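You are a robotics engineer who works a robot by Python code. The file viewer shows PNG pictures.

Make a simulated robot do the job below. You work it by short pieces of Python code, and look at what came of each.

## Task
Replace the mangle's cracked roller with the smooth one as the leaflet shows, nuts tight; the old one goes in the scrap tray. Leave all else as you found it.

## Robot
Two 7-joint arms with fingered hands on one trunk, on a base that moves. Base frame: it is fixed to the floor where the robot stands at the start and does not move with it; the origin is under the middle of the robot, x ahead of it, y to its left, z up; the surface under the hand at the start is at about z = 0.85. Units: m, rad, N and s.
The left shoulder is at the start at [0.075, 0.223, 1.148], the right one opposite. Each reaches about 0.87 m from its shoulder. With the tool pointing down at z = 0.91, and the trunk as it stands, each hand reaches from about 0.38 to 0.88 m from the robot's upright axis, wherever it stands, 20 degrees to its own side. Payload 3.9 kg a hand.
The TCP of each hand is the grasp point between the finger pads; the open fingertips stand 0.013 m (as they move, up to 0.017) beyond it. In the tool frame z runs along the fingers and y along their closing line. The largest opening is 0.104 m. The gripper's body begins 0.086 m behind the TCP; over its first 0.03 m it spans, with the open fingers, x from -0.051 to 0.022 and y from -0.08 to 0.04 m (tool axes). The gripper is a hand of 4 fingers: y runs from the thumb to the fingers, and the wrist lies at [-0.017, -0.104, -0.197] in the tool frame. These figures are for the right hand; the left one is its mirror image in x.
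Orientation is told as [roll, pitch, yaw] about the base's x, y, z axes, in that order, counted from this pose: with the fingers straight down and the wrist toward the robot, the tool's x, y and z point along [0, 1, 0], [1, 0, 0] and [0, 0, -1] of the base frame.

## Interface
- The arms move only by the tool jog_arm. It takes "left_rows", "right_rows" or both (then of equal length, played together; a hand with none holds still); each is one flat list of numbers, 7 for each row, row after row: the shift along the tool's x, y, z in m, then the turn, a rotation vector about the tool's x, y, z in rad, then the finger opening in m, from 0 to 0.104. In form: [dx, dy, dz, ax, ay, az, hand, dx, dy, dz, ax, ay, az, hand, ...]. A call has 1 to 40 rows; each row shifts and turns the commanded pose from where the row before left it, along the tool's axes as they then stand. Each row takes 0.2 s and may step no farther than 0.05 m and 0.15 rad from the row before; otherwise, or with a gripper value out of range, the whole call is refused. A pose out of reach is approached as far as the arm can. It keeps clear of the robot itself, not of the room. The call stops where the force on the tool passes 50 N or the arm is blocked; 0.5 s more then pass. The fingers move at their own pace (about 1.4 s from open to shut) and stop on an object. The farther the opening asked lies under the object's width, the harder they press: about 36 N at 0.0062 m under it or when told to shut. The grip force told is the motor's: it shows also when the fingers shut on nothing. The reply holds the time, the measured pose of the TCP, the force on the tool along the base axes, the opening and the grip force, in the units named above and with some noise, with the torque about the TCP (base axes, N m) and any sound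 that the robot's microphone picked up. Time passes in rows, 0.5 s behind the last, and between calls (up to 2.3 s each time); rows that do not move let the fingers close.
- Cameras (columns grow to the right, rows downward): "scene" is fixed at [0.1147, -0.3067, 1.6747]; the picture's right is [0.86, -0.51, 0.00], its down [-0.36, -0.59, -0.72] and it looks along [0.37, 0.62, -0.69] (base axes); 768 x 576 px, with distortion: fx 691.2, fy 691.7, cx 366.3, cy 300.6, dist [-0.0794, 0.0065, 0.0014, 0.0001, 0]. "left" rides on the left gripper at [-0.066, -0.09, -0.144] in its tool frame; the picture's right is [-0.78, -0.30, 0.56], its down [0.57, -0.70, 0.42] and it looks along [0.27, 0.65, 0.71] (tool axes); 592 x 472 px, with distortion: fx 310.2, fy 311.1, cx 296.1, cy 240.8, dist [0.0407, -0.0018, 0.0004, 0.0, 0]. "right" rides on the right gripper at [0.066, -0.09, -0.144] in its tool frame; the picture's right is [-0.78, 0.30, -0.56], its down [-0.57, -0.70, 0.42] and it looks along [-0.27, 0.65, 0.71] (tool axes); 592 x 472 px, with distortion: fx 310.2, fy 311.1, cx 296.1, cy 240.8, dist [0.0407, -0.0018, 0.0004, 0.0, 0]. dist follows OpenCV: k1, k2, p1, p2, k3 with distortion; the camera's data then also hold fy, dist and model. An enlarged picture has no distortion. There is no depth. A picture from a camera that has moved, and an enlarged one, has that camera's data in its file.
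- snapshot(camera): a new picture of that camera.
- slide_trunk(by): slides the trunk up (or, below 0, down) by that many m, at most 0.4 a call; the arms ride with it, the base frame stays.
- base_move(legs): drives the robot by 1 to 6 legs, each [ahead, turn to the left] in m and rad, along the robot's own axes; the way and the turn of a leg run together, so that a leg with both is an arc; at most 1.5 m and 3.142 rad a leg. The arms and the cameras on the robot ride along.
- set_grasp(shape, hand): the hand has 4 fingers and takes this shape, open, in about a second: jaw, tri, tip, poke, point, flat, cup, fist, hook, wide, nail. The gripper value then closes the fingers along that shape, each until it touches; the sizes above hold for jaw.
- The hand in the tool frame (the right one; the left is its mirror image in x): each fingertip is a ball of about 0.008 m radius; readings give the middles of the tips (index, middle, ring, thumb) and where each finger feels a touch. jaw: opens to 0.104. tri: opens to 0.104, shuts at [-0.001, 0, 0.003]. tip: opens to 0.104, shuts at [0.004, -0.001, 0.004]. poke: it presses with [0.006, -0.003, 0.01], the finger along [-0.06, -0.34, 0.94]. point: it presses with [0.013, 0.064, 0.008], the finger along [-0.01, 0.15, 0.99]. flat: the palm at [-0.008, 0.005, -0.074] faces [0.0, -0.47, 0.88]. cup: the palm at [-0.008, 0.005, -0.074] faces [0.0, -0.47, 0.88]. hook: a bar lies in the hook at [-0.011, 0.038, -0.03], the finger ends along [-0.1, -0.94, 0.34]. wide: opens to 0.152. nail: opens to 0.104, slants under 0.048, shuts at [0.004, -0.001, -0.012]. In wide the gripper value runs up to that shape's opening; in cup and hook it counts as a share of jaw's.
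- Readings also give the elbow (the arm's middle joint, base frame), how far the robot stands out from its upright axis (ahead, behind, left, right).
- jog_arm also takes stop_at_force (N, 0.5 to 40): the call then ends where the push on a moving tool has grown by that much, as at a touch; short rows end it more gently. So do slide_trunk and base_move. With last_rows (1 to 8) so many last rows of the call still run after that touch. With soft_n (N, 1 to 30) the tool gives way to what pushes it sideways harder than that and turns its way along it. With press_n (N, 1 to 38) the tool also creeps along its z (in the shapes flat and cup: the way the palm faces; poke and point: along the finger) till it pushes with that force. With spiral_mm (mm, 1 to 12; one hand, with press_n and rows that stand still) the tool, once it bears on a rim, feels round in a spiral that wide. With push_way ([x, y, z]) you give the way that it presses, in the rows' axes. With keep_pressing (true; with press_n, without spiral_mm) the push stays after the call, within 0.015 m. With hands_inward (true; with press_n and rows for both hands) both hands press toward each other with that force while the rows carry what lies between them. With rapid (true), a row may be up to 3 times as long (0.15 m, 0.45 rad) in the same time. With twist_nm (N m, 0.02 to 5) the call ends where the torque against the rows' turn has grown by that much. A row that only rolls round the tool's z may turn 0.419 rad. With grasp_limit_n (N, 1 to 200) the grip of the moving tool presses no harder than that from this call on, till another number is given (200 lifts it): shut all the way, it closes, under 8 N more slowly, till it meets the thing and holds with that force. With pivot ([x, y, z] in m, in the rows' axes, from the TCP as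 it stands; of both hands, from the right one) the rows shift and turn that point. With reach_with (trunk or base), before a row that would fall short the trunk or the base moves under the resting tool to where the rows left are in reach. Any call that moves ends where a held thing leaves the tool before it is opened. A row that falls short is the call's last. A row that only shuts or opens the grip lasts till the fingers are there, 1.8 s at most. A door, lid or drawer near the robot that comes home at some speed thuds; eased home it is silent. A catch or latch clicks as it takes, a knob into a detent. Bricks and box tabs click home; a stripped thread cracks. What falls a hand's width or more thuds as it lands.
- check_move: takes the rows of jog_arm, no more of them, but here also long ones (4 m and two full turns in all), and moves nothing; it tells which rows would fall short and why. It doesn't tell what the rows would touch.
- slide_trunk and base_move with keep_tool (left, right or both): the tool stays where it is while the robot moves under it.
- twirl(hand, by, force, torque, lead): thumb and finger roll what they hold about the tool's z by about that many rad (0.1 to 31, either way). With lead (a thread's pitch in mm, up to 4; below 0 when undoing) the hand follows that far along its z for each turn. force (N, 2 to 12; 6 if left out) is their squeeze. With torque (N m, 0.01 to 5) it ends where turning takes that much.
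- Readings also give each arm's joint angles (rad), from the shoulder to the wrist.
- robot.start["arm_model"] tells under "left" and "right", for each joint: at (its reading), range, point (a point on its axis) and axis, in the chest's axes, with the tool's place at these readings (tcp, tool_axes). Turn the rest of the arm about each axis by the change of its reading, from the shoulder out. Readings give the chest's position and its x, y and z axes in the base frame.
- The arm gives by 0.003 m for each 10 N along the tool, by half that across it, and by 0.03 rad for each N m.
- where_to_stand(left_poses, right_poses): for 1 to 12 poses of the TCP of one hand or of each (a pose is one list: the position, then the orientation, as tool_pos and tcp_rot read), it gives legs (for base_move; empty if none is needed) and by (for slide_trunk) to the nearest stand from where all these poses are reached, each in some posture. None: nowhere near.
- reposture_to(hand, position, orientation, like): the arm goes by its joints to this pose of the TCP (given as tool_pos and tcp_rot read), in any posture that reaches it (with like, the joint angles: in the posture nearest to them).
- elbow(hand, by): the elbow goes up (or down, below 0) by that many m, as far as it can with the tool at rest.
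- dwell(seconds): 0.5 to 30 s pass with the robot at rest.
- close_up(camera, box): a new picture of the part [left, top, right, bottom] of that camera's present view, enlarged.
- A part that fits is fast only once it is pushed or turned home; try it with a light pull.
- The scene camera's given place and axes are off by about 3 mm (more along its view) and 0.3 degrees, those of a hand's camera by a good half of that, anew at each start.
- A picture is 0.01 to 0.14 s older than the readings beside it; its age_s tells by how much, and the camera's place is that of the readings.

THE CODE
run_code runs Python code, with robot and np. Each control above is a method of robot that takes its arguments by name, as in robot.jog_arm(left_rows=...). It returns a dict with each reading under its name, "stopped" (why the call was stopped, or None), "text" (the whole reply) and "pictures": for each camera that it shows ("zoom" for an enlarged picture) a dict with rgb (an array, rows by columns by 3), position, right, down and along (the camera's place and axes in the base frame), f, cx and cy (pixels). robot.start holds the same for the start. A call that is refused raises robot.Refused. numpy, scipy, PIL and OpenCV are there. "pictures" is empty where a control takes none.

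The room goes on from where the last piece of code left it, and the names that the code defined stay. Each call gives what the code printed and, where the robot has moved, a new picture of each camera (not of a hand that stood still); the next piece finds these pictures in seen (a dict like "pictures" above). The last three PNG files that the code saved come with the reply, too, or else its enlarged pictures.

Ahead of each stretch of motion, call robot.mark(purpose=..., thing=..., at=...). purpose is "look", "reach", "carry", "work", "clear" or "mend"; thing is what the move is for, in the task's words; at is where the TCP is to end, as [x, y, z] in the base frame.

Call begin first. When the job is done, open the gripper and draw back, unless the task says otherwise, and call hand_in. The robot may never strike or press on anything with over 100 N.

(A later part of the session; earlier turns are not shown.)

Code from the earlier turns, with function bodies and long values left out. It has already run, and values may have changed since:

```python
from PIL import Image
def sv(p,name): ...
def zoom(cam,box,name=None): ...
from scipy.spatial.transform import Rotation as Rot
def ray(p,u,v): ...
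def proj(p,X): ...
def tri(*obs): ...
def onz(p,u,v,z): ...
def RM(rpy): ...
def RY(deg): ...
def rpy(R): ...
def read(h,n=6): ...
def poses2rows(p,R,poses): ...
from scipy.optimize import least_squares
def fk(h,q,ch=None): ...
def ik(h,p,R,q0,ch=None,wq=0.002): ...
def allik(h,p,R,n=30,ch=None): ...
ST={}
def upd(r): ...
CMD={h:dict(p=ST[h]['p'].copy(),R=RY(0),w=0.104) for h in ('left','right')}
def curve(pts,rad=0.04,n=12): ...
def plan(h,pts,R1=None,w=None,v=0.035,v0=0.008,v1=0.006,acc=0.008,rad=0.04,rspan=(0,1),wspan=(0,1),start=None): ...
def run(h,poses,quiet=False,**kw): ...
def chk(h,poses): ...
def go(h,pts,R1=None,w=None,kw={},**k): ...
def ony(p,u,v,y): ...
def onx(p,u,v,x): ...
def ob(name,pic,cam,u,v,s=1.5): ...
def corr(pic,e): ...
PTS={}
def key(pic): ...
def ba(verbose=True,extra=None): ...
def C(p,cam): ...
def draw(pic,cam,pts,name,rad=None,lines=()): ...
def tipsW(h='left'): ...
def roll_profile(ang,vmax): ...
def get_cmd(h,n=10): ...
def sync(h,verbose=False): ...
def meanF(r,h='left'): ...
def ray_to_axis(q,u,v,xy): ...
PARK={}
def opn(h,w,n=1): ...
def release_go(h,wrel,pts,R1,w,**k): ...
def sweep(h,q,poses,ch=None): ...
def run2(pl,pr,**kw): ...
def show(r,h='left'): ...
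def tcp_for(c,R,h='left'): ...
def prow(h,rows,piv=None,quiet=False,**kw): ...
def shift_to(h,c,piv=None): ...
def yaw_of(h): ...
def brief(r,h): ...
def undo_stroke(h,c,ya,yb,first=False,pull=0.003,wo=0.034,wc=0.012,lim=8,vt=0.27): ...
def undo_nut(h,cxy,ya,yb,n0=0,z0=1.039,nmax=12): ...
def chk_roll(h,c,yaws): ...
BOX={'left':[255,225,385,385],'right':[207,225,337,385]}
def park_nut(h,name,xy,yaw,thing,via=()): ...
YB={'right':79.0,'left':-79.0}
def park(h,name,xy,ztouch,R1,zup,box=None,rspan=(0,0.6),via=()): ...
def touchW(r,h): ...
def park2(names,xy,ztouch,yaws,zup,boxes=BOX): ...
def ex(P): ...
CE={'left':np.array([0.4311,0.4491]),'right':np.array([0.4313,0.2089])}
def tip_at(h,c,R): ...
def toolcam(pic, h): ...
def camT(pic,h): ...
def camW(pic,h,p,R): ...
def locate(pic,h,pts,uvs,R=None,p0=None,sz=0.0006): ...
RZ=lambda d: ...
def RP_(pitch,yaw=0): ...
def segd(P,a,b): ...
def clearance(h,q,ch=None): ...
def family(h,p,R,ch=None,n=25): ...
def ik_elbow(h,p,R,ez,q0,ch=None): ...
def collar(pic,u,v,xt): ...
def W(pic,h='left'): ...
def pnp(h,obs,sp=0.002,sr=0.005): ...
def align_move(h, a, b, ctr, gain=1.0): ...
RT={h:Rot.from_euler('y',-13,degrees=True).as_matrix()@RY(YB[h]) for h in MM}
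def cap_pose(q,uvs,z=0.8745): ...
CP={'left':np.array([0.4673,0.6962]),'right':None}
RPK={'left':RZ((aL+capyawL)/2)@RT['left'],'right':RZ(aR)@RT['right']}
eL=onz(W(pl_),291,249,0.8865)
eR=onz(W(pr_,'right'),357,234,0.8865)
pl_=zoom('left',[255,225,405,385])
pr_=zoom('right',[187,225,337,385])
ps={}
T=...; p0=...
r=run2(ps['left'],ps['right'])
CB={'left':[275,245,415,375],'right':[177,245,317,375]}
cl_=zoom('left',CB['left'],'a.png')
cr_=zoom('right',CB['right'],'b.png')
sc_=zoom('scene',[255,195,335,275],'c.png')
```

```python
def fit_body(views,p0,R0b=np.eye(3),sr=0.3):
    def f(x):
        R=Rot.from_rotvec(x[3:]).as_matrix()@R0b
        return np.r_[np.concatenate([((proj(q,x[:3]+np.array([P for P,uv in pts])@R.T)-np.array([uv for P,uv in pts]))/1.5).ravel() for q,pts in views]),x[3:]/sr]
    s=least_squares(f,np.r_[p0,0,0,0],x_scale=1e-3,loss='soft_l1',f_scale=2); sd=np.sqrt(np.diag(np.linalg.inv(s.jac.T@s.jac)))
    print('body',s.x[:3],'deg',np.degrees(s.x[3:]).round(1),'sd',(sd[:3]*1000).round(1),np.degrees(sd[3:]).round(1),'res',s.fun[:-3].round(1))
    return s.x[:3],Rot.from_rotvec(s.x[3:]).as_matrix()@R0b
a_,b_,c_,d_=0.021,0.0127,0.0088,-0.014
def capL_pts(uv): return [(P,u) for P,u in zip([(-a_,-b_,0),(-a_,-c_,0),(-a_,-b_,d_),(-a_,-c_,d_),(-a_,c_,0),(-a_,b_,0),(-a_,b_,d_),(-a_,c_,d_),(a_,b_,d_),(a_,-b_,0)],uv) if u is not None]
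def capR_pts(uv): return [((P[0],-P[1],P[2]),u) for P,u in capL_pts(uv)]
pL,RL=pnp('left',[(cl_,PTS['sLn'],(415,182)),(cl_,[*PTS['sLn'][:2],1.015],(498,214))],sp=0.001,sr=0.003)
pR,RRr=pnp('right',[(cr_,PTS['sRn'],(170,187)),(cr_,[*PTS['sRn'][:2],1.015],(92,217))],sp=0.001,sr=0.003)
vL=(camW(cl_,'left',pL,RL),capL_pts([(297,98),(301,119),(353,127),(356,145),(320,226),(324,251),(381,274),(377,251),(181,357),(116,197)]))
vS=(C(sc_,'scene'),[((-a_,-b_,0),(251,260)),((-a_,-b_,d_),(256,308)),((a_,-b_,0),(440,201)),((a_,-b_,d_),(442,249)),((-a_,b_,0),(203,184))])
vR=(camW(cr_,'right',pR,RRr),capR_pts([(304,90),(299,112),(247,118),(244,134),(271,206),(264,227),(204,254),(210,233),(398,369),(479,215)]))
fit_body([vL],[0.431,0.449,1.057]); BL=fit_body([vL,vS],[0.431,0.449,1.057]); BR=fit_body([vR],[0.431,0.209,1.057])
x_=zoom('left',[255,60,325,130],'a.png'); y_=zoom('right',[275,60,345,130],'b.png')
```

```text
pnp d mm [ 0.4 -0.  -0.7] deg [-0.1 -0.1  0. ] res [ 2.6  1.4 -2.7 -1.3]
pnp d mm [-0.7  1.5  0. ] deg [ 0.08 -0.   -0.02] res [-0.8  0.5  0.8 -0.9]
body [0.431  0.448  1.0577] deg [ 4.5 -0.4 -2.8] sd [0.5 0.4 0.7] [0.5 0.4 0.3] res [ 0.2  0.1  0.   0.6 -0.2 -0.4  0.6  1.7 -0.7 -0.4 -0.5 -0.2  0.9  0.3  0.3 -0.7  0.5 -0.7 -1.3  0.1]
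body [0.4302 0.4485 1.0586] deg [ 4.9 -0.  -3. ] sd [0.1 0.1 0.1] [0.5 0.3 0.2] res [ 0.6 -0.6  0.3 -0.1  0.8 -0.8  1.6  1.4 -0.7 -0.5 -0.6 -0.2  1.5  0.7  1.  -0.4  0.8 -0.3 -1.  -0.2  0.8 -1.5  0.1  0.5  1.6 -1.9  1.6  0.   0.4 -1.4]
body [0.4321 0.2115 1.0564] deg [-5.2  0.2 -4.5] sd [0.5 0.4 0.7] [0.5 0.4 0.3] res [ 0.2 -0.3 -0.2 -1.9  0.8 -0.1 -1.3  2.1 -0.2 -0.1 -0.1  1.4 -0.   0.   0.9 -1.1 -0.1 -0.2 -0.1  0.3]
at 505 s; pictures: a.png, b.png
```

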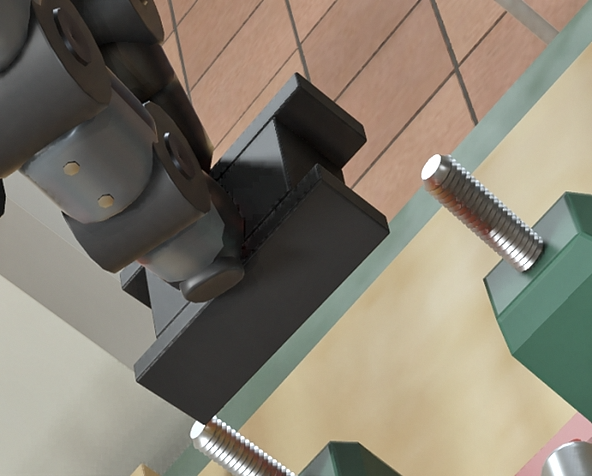

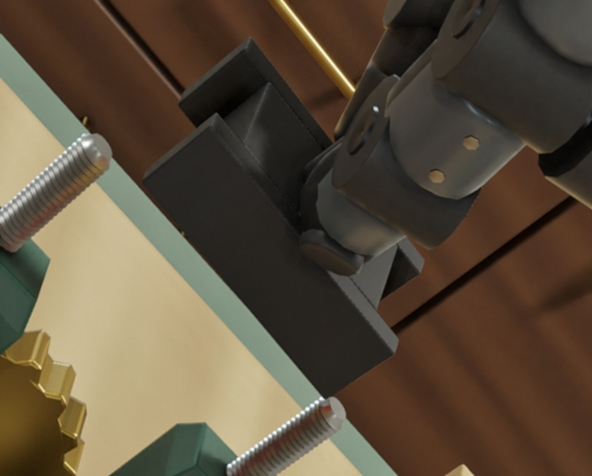

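```python
pL,RL=pnp('left',[(cl_,PTS['sLn'],(415,182)),(x_,PTS['sRn'],(431,167)),(x_,PTS['sRf'],(198,430))],sp=0.001,sr=0.003)
pR,RRr=pnp('right',[(cr_,PTS['sRn'],(170,187)),(y_,PTS['sLn'],(96,149)),(y_,PTS['sLf'],(335,413))],sp=0.001,sr=0.003)
vL=(camW(cl_,'left',pL,RL),vL[1]); vR=(camW(cr_,'right',pR,RRr),vR[1])
vX=(camW(x_,'left',pL,RL),[((-a_,b_,0),(318,177)),((-a_,b_,d_),(389,232)),((a_,b_,d_),(209,423)),((a_,b_,0),(135,378)),((-a_,-b_,0),(297,73))])
vY=(camW(y_,'right',pR,RRr),[((-a_,-b_,0),(216,127)),((-a_,-b_,d_),(143,180)),((a_,-b_,0),(397,352)),((-a_,b_,0),(251,37))])
BL=fit_body([vL,vS,vY],[0.431,0.449,1.057]); BR=fit_body([vR,vX],[0.431,0.209,1.057])
def place_pose(h,B,target,Rt=np.eye(3)):
    Q=Rt@B[1].T; return np.array(target)+Q@(CMD[h]['p']-B[0]),Q@CMD[h]['R']
ps={}
for h,B in (('left',BL),('right',BR)):
    T,Rn=place_pose(h,B,[*CE[h],1.0325]); print(h,T,np.degrees(rpy(Rn)))
    ps[h]=plan(h,[T+[0,0,0.02],T],Rn,v=0.005,v0=0.002,v1=0.002,rad=0.003,rspan=(0,0.35))
r=run2(ps['left'],ps['right'],stop_at_force=2)
cl_=zoom('left',CB['left'],'a.png'); cr_=zoom('right',CB['right'],'b.png'); sc_=zoom('scene',[255,205,335,285],'c.png')
```

```text
pnp d mm [-0.3  0.7 -0.2] deg [-0.18 -0.06 -0.04] res [ 0.5  0.5 -0.9  1.3  0.6 -1.8]
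pnp d mm [-0.6  1.3 -0.2] deg [ 0.16  0.06 -0.2 ] res [-0.6 -0.2  1.8  1.  -1.4 -1.2]
body [0.4301 0.4489 1.0587] deg [ 4.4 -0.  -2.9] sd [0.1 0.1 0.1] [0.4 0.3 0.2] res [-0.5 -0.1 -0.7  0.4 -0.5 -0.7  0.4  1.4 -1.4 -0.3 -1.2 -0.   0.7  0.4  0.1 -0.7  0.6 -0.5 -1.5  0.2 -0.2 -2.4 -0.7 -0.2  0.5 -2.9  0.7 -0.7 -0.6 -1.8 -4.9
 -1.4 -2.8  1.9 -1.4  1.1 -2.1 -0.1]
body [0.4311 0.2104 1.0576] deg [-5.   0.7 -4.5] sd [0.1 0.1 0.1] [0.4 0.3 0.2] res [-0.  -1.3 -0.5 -2.7 -0.1 -1.1 -2.3  1.3 -0.6  0.  -0.5  1.8 -1.2  0.3 -0.3 -1.  -0.5  0.6  0.1  0.2 -0.1  0.5 -0.4 -0.2 -3.5  2.3 -1.   2.6 -3.  -1.8]
left [0.4354 0.4499 1.0442] [ 11.8163  -6.7704 -76.268 ]
right [0.4347 0.207  1.0451] [-12.6907  -7.539   83.7894]
left t 506.4 stop None | p [0.4355 0.4507 1.0433] rpy [ 12.   -6.9 -76.2] w 0.0037 g 7.4 F [-0.4 -0.3  0.3] T [-0.02 -0.02  0.  ]
    left_touch: [[-0.008, 0.0074, 0.0065], -, -, [-0.0026, -0.0057, 0.0054]] | left joints allow a turn about the tool's z of: [2.094, -1.396]
    meas-cmd mm [ 0.1  0.8 -0.9]
right t 506.4 stop None | p [0.4352 0.2085 1.0438] rpy [-12.4  -7.5  83.7] w 0.0048 g 3.0 F [-0.2  0.1 -0.1] T [-0.01 -0.02 -0.02]
    right_touch: [[0.0044, 0.0037, 0.0037], -, -, [0.002, -0.0058, 0.0043]] | right joints allow a turn about the tool's z of: [2.443, -0.349]
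    meas-cmd mm [ 0.5  1.5 -1.3]
at 506 s; pictures: scene, right, left, a.png, b.png, c.png
```

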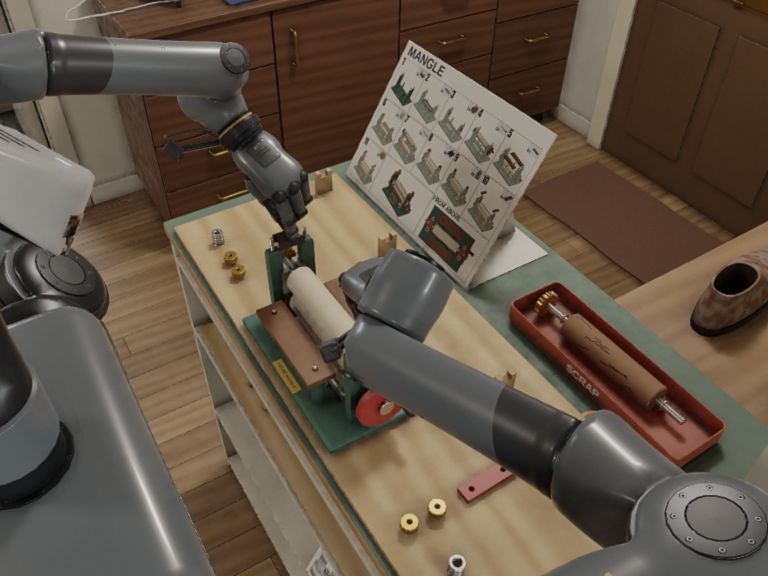

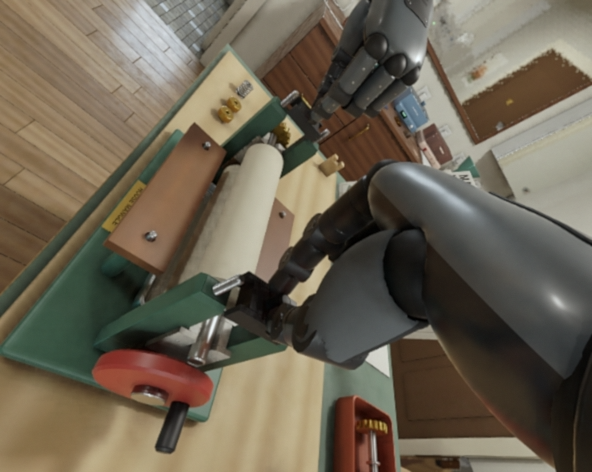

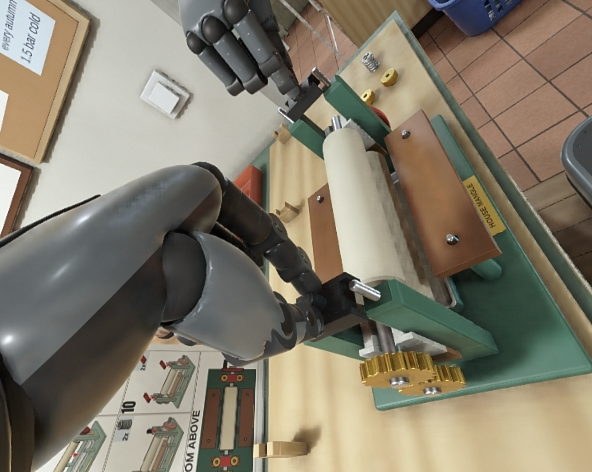

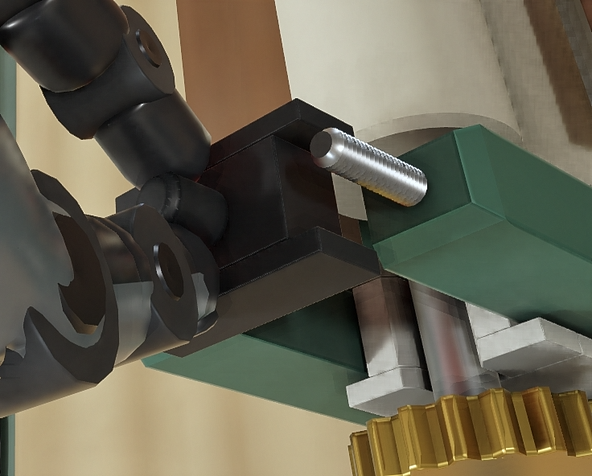

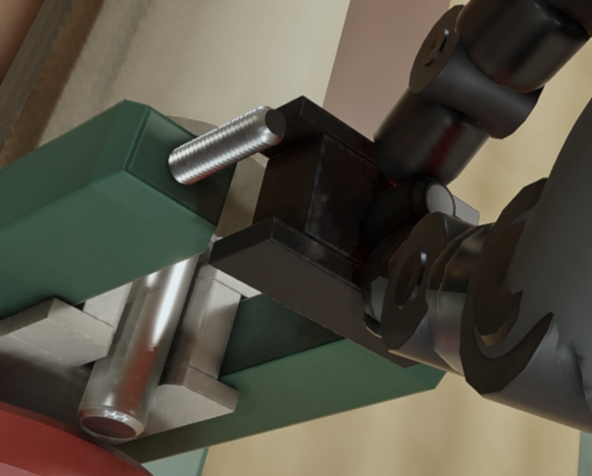

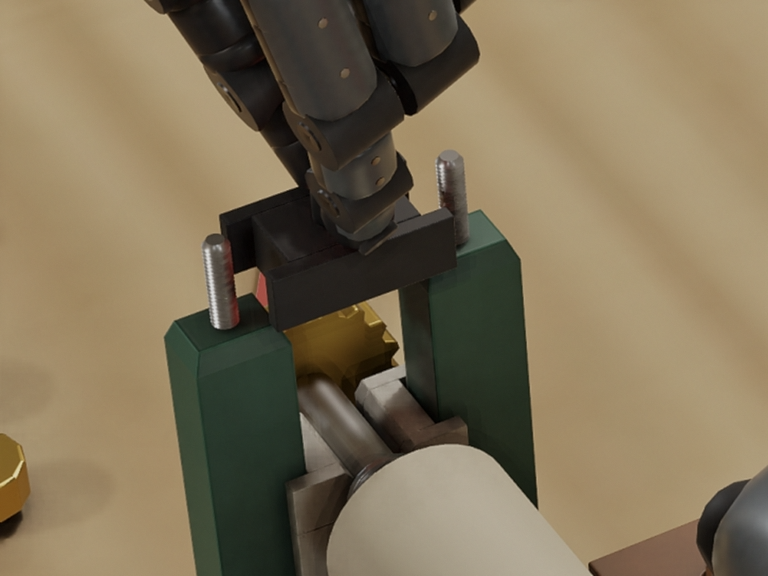

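```python
for h in ('right','left'):
    r=go(h,[CMD[h]['p']-[0,0,0.047]],v=0.004,v0=0.002,v1=0.002,kw=dict(stop_at_force=2.5)); sync(h,True)
cl_=zoom('left',CB['left'],'a.png'); cr_=zoom('right',CB['right'],'b.png'); sc_=zoom('scene',[255,222,335,302],'c.png')
```

```text
right t 509.6 stop stopped in row 12 (right hand): the force on the tool changed by as much as was asked; the commanded pose now lies on the row's line, as far along as the tool got | p [0.4341 0.2074 1.0003] rpy [-12.5  -7.5  83.7] w 0.0048 g 3.9 F [-0.4 -0.1  0.2] T [ 0.    0.01 -0.01]
    right_touch: [[0.006, 0.0058, 0.0075], -, -, [0.0021, -0.0056, 0.004]] | right joints allow a turn about the tool's z of: [2.443, -0.349]
    meas-cmd mm [0. 0. 0.]
cmd [0.4343 0.2077 1.0003] [-12.73  -7.57  83.79] rms 0.00027
left t 512.7 stop stopped in row 12 (left hand): the force on the tool changed by as much as was asked; the commanded pose now lies on the row's line, as far along as the tool got | p [0.4349 0.45   1.0006] rpy [ 12.   -6.9 -76.3] w 0.004 g 6.9 F [-0.4 -0.1  0.3] T [ 0.   -0.03  0.01]
    left_touch: [[-0.0079, 0.0055, 0.006], -, [0.0295, 0.0134, -0.0294], [-0.0023, -0.007, 0.0058]] | left joints allow a turn about the tool's z of: [2.269, -1.571]
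    meas-cmd mm [0. 0. 0.]
cmd [0.435  0.4495 1.0008] [ 11.98  -6.85 -76.26] rms 0.00027
at 513 s; pictures: scene, right, left, a.png, b.png, c.png
```

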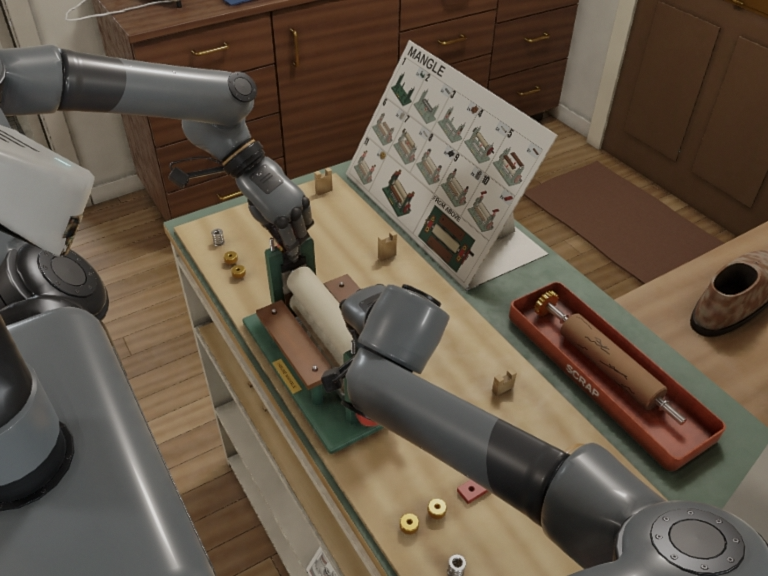

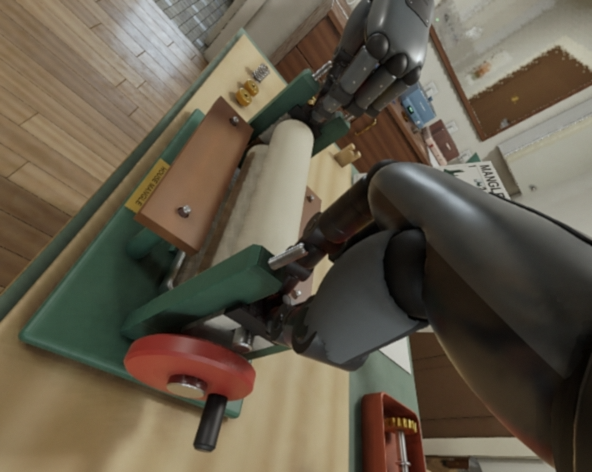

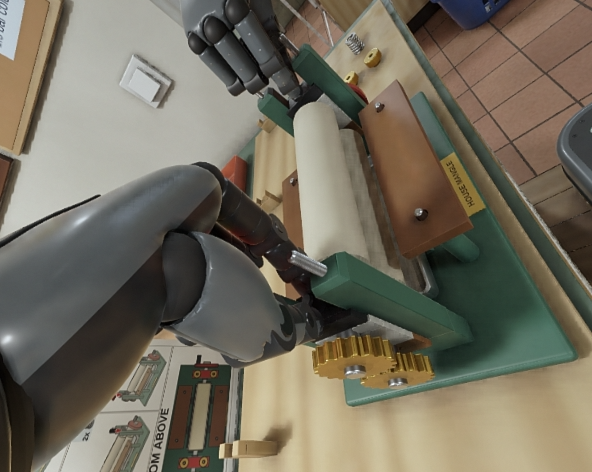

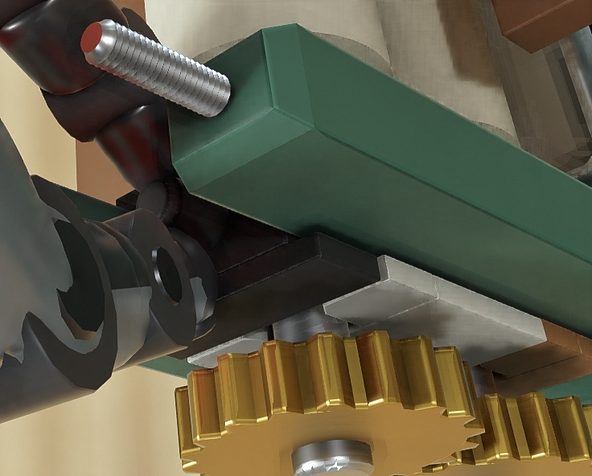

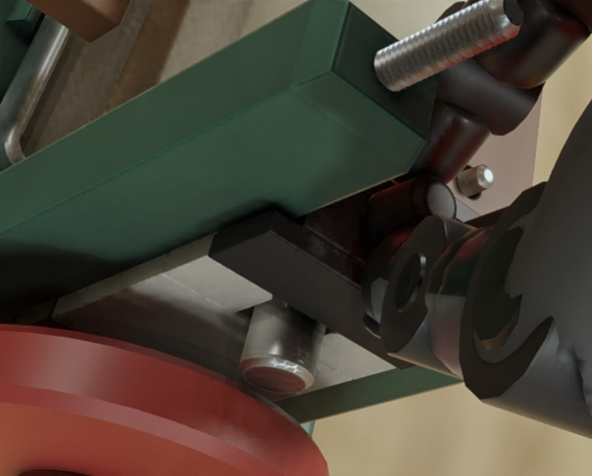

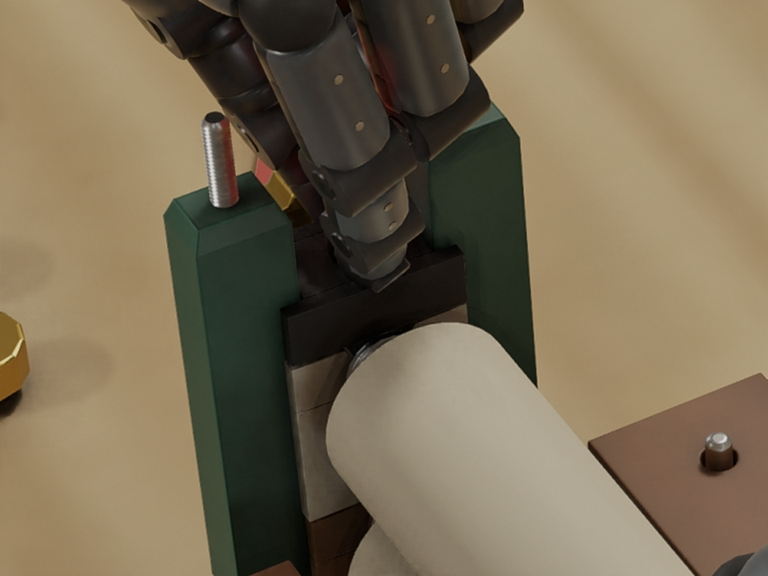

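```python
SPW={}
for h,n,o in (('left','spL',[-0.0032,0.0003,0]),('right','spR',[0.0023,0.0007,0])):
    SPW[h]=(PARK[n]['cmd']+PARK[n]['R']@np.array(o))[:2]
print(SPW)
RS={'left':RY(-15),'right':RY(79)}
robot.mark(purpose='reach',thing='the two springs',at=[0.395,0.70,0.882])
ps={}
for h in ('left','right'):
    p0=CMD[h]['p']; st=dict(CMD[h]); st['w']=0.014; T=tcp_for([*SPW[h],0.912],RS[h],h)
    ps[h]=opn(h,0.014,2)+plan(h,[[p0[0],p0[1],1.09],[T[0],T[1],1.09],T],RS[h],0.035,start=st,v0=0.003,v1=0.004,rad=[0.03,0.07],rspan=(0.15,0.7),wspan=(0.15,0.4))
r=run2(ps['left'],ps['right'])
SB={'left':[275,245,415,375],'right':[177,245,317,375]}
sl_=zoom('left',SB['left'],'a.png'); sr_=zoom('right',SB['right'],'b.png'); sCaps=zoom('scene',[255,225,425,400],'c.png')
```

```text
{'left': array([0.3944, 0.6971]), 'right': array([ 0.3986, -0.0438])}
left t 518.1 stop None | p [0.3968 0.6998 0.9113] rpy [ -0.3  -0.1 -15.2] w 0.0317 g 0.0 F [-0.1 -0.2  0.1] T [ 0.01 -0.02  0.02]
    left joints allow a turn about the tool's z of: [0.524, -0.524]
    meas-cmd mm [ 0.1 -0.9 -0.7]
right t 518.1 stop None | p [ 0.402  -0.0435  0.9118] rpy [ 0.1  0.2 78.8] w 0.0329 g 0.0 F [ 0.7  1.  -0.5] T [-0.03  0.01  0.01]
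    right joints allow a turn about the tool's z of: [2.443, -3.491]
    meas-cmd mm [-0.8 -0.2 -0.2]
at 518 s; pictures: scene, right, left, a.png, b.png, c.png
```

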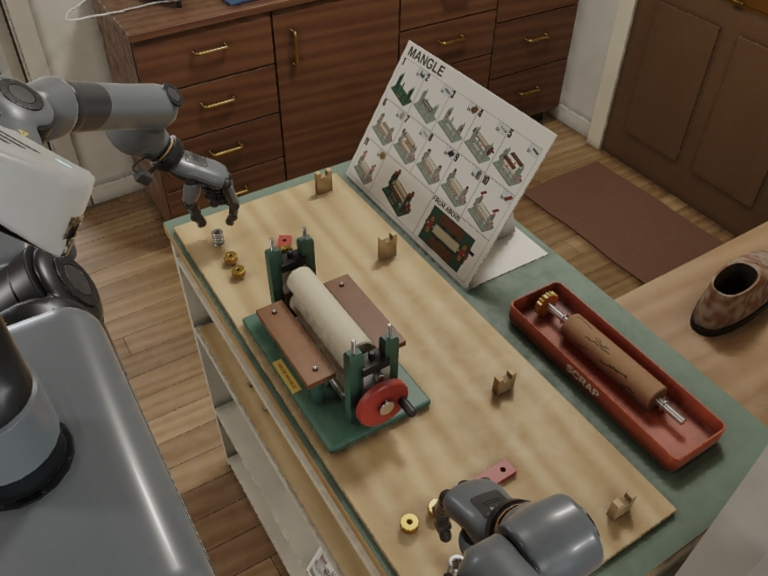

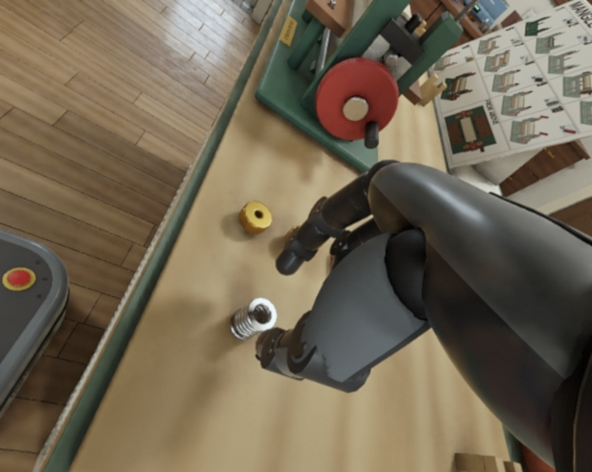

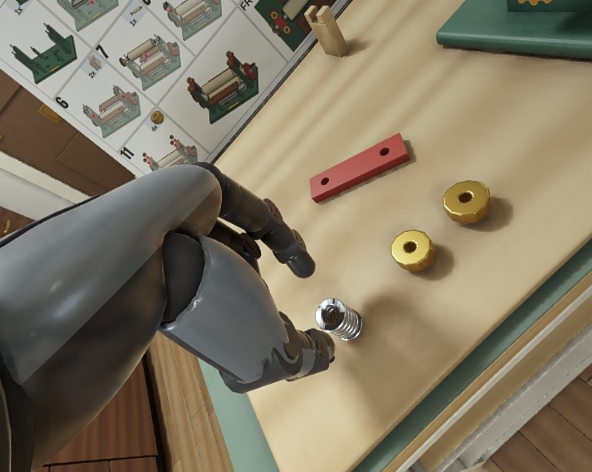

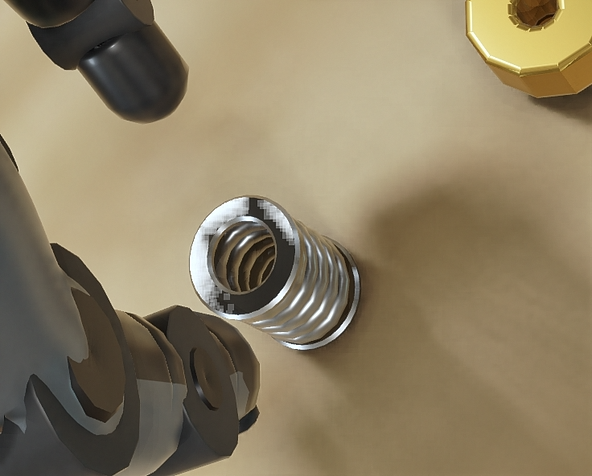

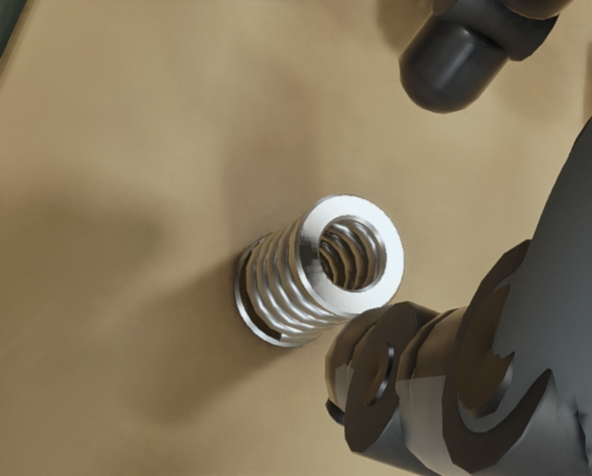

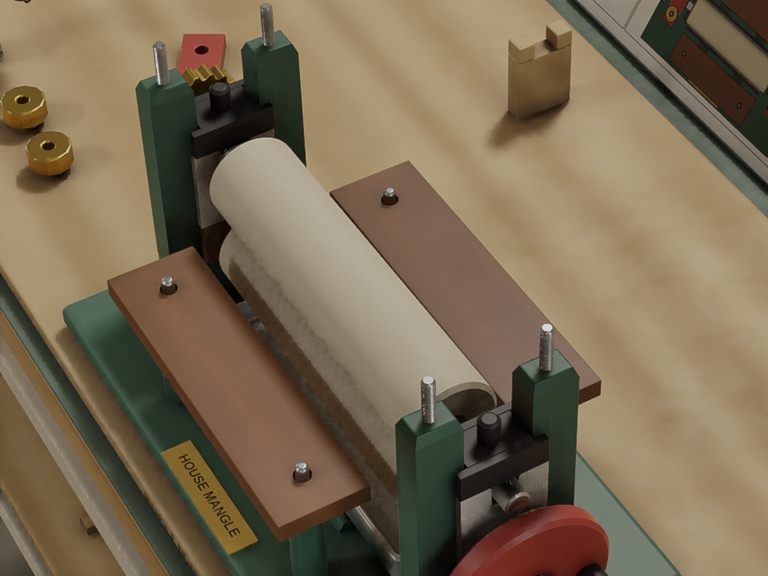

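```python
sCL2=zoom('scene',[255,222,335,302],'a.png'); sCR2=zoom('scene',[335,320,415,400],'b.png')
e={'left':onz(W(sl_),243,257,0.885),'right':onz(W(sr_,'right'),352,254,0.885)}; print(e)
ps={h:plan(h,[tcp_for([*e[h][:2],0.8815],RS[h],h)],None,0.033,v=0.006,v0=0.003,v1=0.003) for h in ('left','right')}
r=run2(ps['left'],ps['right'],stop_at_force=2)
a=zoom('left',BOX['left']); b=zoom('right',BOX['right'])
Image.fromarray(np.hstack([np.asarray(a['rgb']),np.asarray(b['rgb'])]).astype(np.uint8)).save('c.png')
```

```text
{'left': array([0.3949, 0.6974, 0.885 ]), 'right': array([ 0.4002, -0.0437,  0.885 ])}
left t 519.8 stop None | p [0.3975 0.7008 0.8805] rpy [ -0.2  -0.1 -15.2] w 0.0322 g 0.1 F [ 0.  -0.8 -0.4] T [0.   0.01 0.  ]
    left joints allow a turn about the tool's z of: [0.524, -0.524]
    meas-cmd mm [ 0.3 -0.1 -1. ]
right t 519.8 stop None | p [ 0.4034 -0.042   0.8812] rpy [ 0.1  0.2 78.9] w 0.0326 g 0.1 F [ 0.1  0.3 -0.5] T [ 0.03 -0.02  0.04]
    right joints allow a turn about the tool's z of: [1.92, -0.175]
    meas-cmd mm [-1.   1.2 -0.3]
at 520 s; pictures: scene, right, left, a.png, b.png, c.png
```

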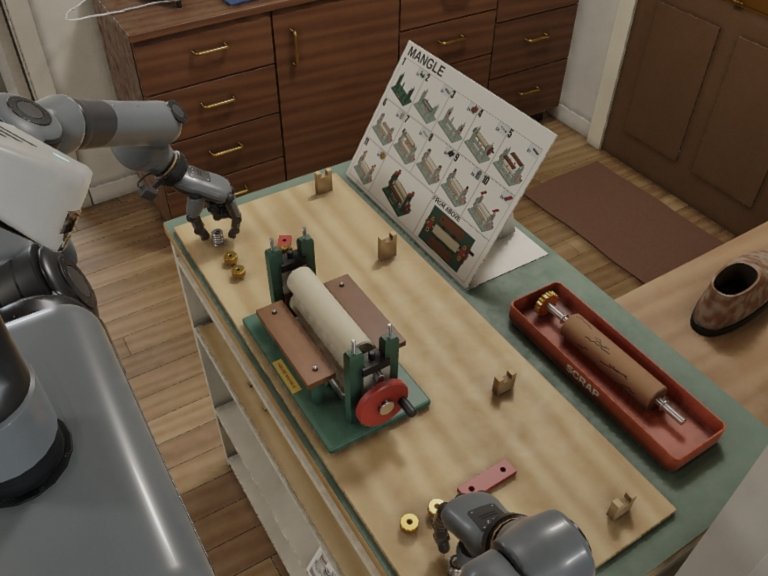

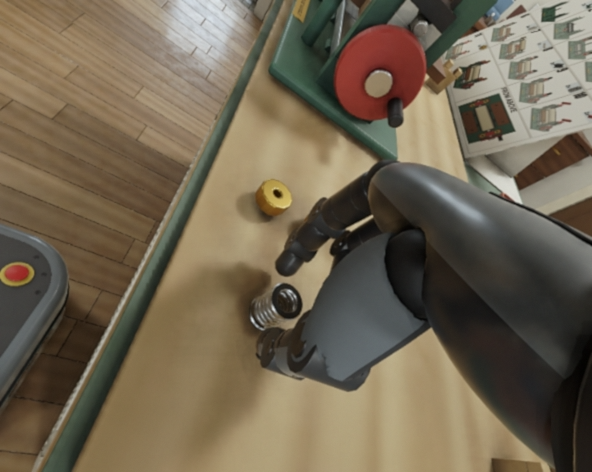

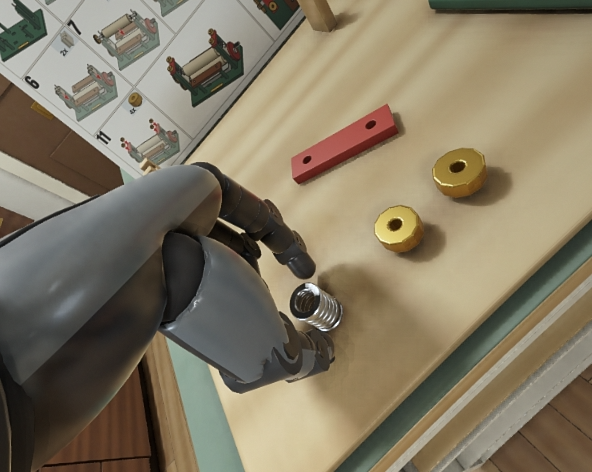

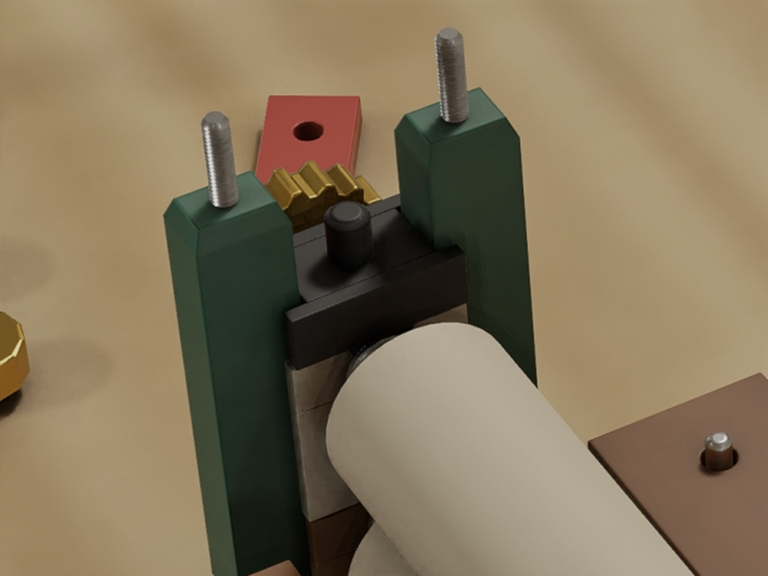

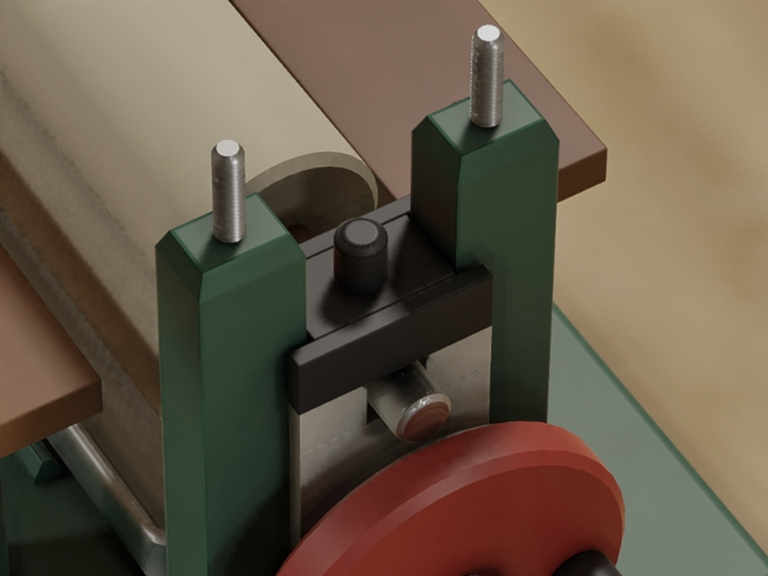

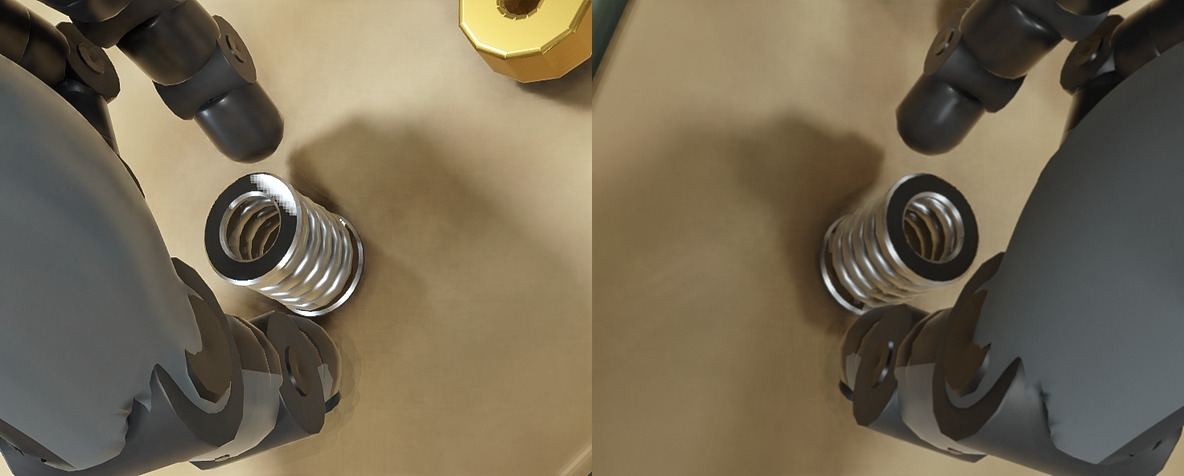

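```python
r=run2(opn('left',0.008,2),opn('right',0.008,2),grasp_limit_n=6)
for h in ('left','right'): print(touchW(r,h)); assert len(touchW(r,h))==2
PG={'left':np.array([0.4311,0.4491]),'right':np.array([0.4308,0.2080])}
robot.mark(purpose='carry',thing='the two springs',at=[0.435,0.449,1.011])
ps={}
for h in ('left','right'):
    p0=CMD[h]['p']; T=tcp_for([*PG[h],1.033],RY(YB[h]),h)
    ps[h]=plan(h,[[p0[0],p0[1],1.09],[T[0],T[1],1.09],T],RY(YB[h]),v=0.033,acc=0.006,v0=0.003,v1=0.003,rad=[0.07,0.02],rspan=(0.25,0.8))
r=run2(ps['left'],ps['right'])
SB={'left':[275,255,395,365],'right':[197,255,317,365]}
sl_=zoom('left',SB['left'],'a.png'); sr_=zoom('right',SB['right'],'b.png')
x_=zoom('left',[250,60,320,130]); y_=zoom('right',[260,65,330,135])
Image.fromarray(np.hstack([np.asarray(x_['rgb']),np.asarray(y_['rgb'])]).astype(np.uint8)).save('c.png')
```

```text
left t 521.3 stop None | p [0.3988 0.7007 0.8803] rpy [ -0.2  -0.1 -15.2] w 0.0146 g 5.8 F [-0.7 -0.3 -0.1] T [ 0.01  0.   -0.03]
    left_mean force: [-0.04, -0.09, 0.1] | left_touch: [[-0.0071, 0.0088, 0.0046], -, -, [-0.0024, -0.0115, 0.0029]] | left joints allow a turn about the tool's z of: [0.524, -0.524]
    meas-cmd mm [ 1.6 -0.2 -1.2]
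right t 521.3 stop None | p [ 0.4038 -0.0424  0.8814] rpy [ 0.1  0.2 78.8] w 0.0166 g 6.2 F [ 0.  -0.3 -1.1] T [-0.03  0.    0.01]
    right_mean force: [0.02, 0.14, -0.03] | right_touch: [[0.0072, 0.0083, 0.0045], -, -, [0.0012, -0.0134, 0.0015]] | right joints allow a turn about the tool's z of: [1.92, -0.175]
    meas-cmd mm [-0.6  0.8 -0.1]
[[0.4054 0.6915 0.8757]
 [0.3871 0.7014 0.8774]]
[[ 0.3983 -0.0329  0.8769]
 [ 0.4    -0.0553  0.8799]]
left t 525.8 stop None | p [0.4353 0.4486 1.0316] rpy [  0.   -0.1 -79.1] w 0.019 g 6.1 F [-0.1  0.   0.3] T [-0.03  0.02  0.01]
    left_touch: [[-0.0063, 0.0083, 0.0041], -, -, [-0.0024, -0.011, 0.0029]] | left joints allow a turn about the tool's z of: [2.094, -1.222]
    meas-cmd mm [ 0.   0.  -1.4]
right t 525.8 stop None | p [0.4359 0.2111 1.033 ] rpy [ 0.1  0.2 78.9] w 0.0163 g 6.4 F [-0.3 -0.1 -0.8] T [ 0.   -0.01 -0.04]
    right_touch: [[0.006, 0.0076, 0.0042], -, -, [0.0038, -0.0122, 0.0029]] | right joints allow a turn about the tool's z of: [2.269, -1.745]
    meas-cmd mm [0.9 2.6 0. ]
at 526 s; pictures: scene, right, left, a.png, b.png, c.png
```

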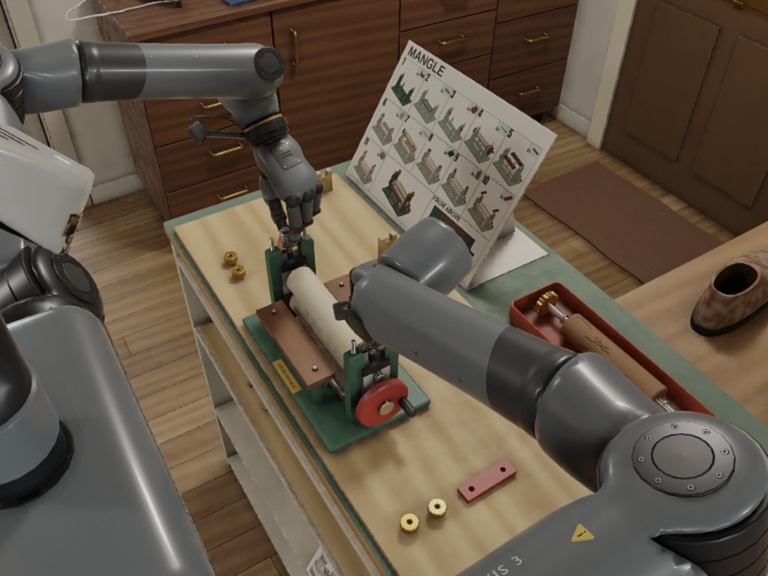

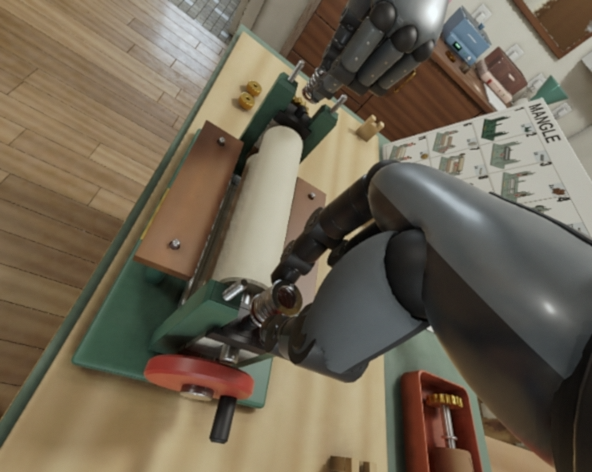

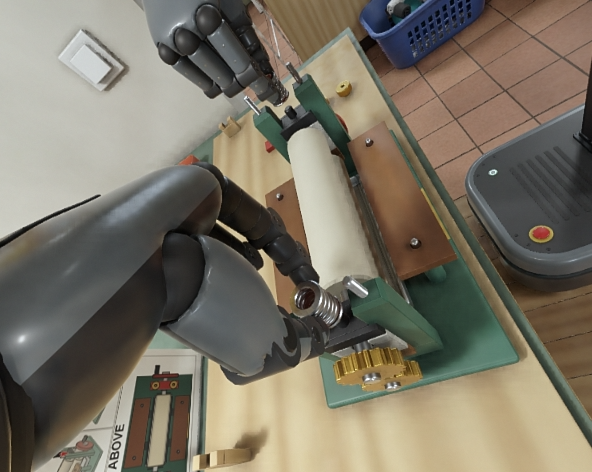

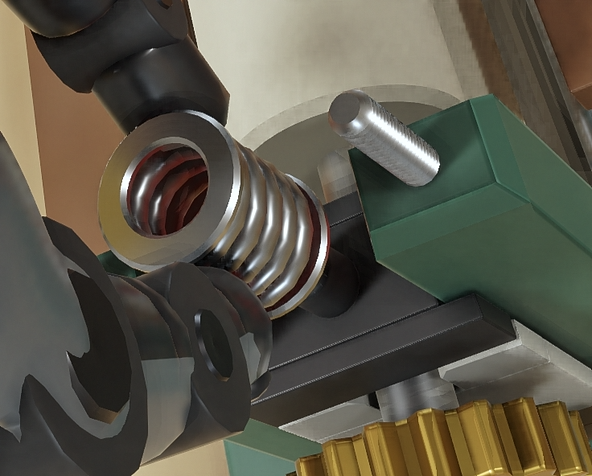

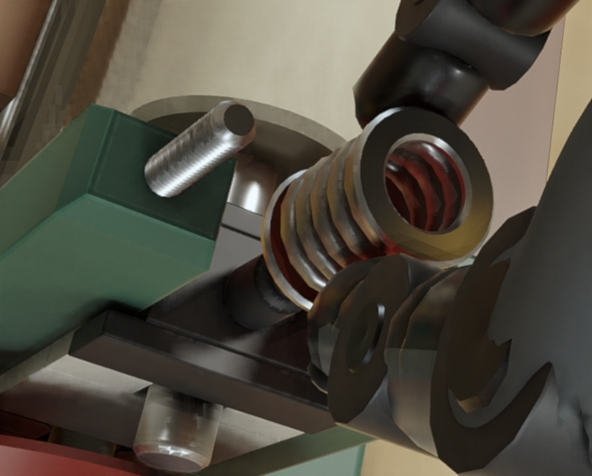

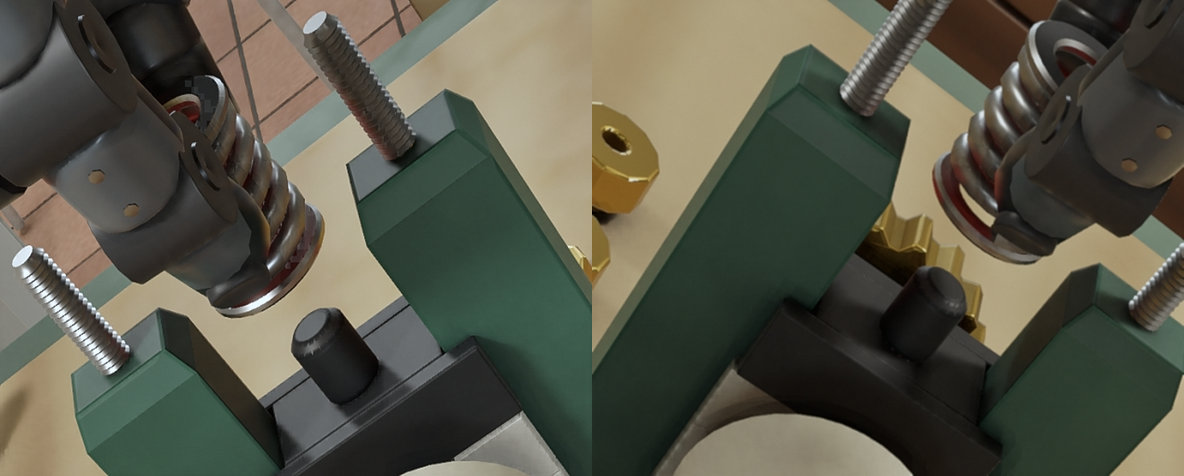

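```python
def ring(c,ax,rad,n=180):
    ax=ax/np.linalg.norm(ax); u=np.cross(ax,[1,0,0]); u/=np.linalg.norm(u); v=np.cross(ax,u); t=np.linspace(0,2*np.pi,n)
    return c+rad*(np.outer(np.cos(t),u)+np.outer(np.sin(t),v))
def polyd(P,uv):
    a,b=P[:-1],P[1:]; ab=b-a; t=np.clip(((uv-a)*ab).sum(1)/(ab*ab).sum(1),0,1); dd=uv-(a+t[:,None]*ab); i=np.argmin((dd*dd).sum(1))
    return np.sign(ab[i,0]*dd[i,1]-ab[i,1]*dd[i,0])*np.linalg.norm(dd[i])
def fit_rings(items,c0,sz=0.002,st=0.1):
    # items: (camera, height along the axis, radius, pixel points)
    def f(x):
        ax=np.array([x[3],x[4],1.]); ax/=np.linalg.norm(ax); res=[]
        for q,hgt,rad,uvs in items:
            P=proj(q,ring(x[:3]+ax*hgt,ax,rad)); res+=[polyd(P,np.array(uv,float))/1.5 for uv in uvs]
        return np.r_[res,(x[2]-c0[2])/sz,x[3]/st,x[4]/st]
    s=least_squares(f,np.r_[c0,0,0],x_scale=[1e-3]*3+[.02]*2,loss='soft_l1',f_scale=2); print('base',s.x[:3],'tilt deg',np.degrees(s.x[3:]).round(1),'res',s.fun.round(1)); return s.x
pL,RL=pnp('left',[(sl_,PTS['sLn'],(343,106)),(x_,PTS['sRn'],(314,22)),(x_,PTS['sRf'],(22,256))],sp=0.001,sr=0.003)
pR,RRr=pnp('right',[(sr_,PTS['sRn'],(238,119)),(y_,[*PTS['sLn'][:2],1.0145],(266,101)),(y_,[*PTS['sLf'][:2],1.0145],(554,319))],sp=0.0015,sr=0.003)
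ql,qx,qr,qy=camW(sl_,'left',pL,RL),camW(x_,'left',pL,RL),camW(sr_,'right',pR,RRr),camW(y_,'right',pR,RRr)
print('pegs',onz(qx,311,325,1.001),tri((qx,311,325),(C(sCR2,'scene'),362,231)),onz(qy,354,284,1.001),onz(C(sCL2,'scene'),347,212,1.001),onz(C(sCR2,'scene'),362,231,1.001))
xl=fit_rings([(ql,0.0245,0.0105,[(98,200),(185,110),(240,170),(150,272),(120,146),(215,240)]),(ql,0.0005,0.0105,[(329,240),(315,195),(310,285),(275,318)]),(qy,0.0,0.0105,[(340,180),(365,230),(400,258),(430,264)])],[0.431,0.449,1.011])
xr=fit_rings([(qr,0.0245,0.0105,[(412,106),(493,200),(440,268),(353,170),(470,142),(372,230)]),(qr,0.0005,0.0105,[(262,235),(275,192),(280,282),(308,311)]),(qx,0.0,0.0105,[(325,225),(305,275),(270,305),(232,318)])],[0.431,0.209,1.011])
```

```text
pnp d mm [ 0.   1.5 -0.5] deg [-0.09 -0.05 -0.1 ] res [ 0.1  0.5 -0.4  0.5  0.4 -0.7]
pnp d mm [ 0.3  2.6 -0.3] deg [-0.05 -0.   -0.  ] res [ 0.  -0.1  0.8  0.7 -0.9 -0.7]
pegs [0.4309 0.2094 1.001 ] (array([0.4314, 0.2081, 1.0004]), [0.0002, 0.0002]) [0.4299 0.4464 1.001 ] [0.4308 0.4485 1.001 ] [0.4313 0.2077 1.001 ]
base [0.43   0.4505 1.0127] tilt deg [-0.2 -1.7] res [ 1.5  0.6  0.3  1.   0.7  0.1  0.3 -0.7 -1.9  1.1  3.1  2.   0.5 -3.6  0.8 -0.  -0.3]
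base [0.4302 0.2096 1.0136] tilt deg [-0.3  1.9] res [-0.1 -0.8 -0.2 -0.7 -1.6 -0.1 -0.2 -0.7 -1.9 -0.   0.7  0.7 -0.5 -0.6  1.3 -0.   0.3]
at 526 s; pictures: none, as the robot has not moved
```

```python
for h,d in (('left',[0.001,-0.0014,0]),('right',[0.001,-0.0015,0])):
    T=CMD[h]['p']+d
    r=go(h,[T-[0,0,0.006],T-[0,0,0.028]],v=0.004,v0=0.003,v1=0.002,rad=0.003,kw=dict(stop_at_force=2)); sync(h,True)
sl_=zoom('left',SB['left'],'a.png'); sr_=zoom('right',SB['right'],'b.png')
x_=zoom('left',[245,55,315,125]); y_=zoom('right',[270,55,340,125])
Image.fromarray(np.hstack([np.asarray(x_['rgb']),np.asarray(y_['rgb'])]).astype(np.uint8)).save('c.png')
```

```text
left t 528.1 stop stopped in row 8 (left hand): the force on the tool changed by as much as was asked; the commanded pose now lies on the row's line, as far along as the tool got | p [0.436  0.4481 1.0079] rpy [  0.   -0.1 -79.1] w 0.0182 g 5.6 F [-0.3  0.1  1. ] T [-0.01  0.01 -0.02]
    left_touch: [[-0.0082, 0.0077, 0.004], -, -, [-0.0032, -0.0119, 0.0026]] | left joints allow a turn about the tool's z of: [2.094, -1.222]
    meas-cmd mm [0. 0. 0.]
cmd [0.4366 0.4474 1.0078] [  0.     0.   -78.98] rms 0.00026
right t 530.4 stop stopped in row 8 (right hand): the force on the tool changed by as much as was asked; the commanded pose now lies on the row's line, as far along as the tool got | p [0.4366 0.2087 1.0092] rpy [ 0.1  0.2 78.8] w 0.017 g 5.7 F [ 0.1 -0.8  1.4] T [ 0.01  0.04 -0.02]
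    right_touch: [[0.0062, 0.0079, 0.0035], -, -, [0.0019, -0.0114, 0.0018]] | right joints allow a turn about the tool's z of: [2.443, -1.745]
    meas-cmd mm [0. 0. 0.]
cmd [0.4359 0.2081 1.0079] [ 0.08  0.06 78.94] rms 0.00022
at 530 s; pictures: scene, right, left, a.png, b.png, c.png
```

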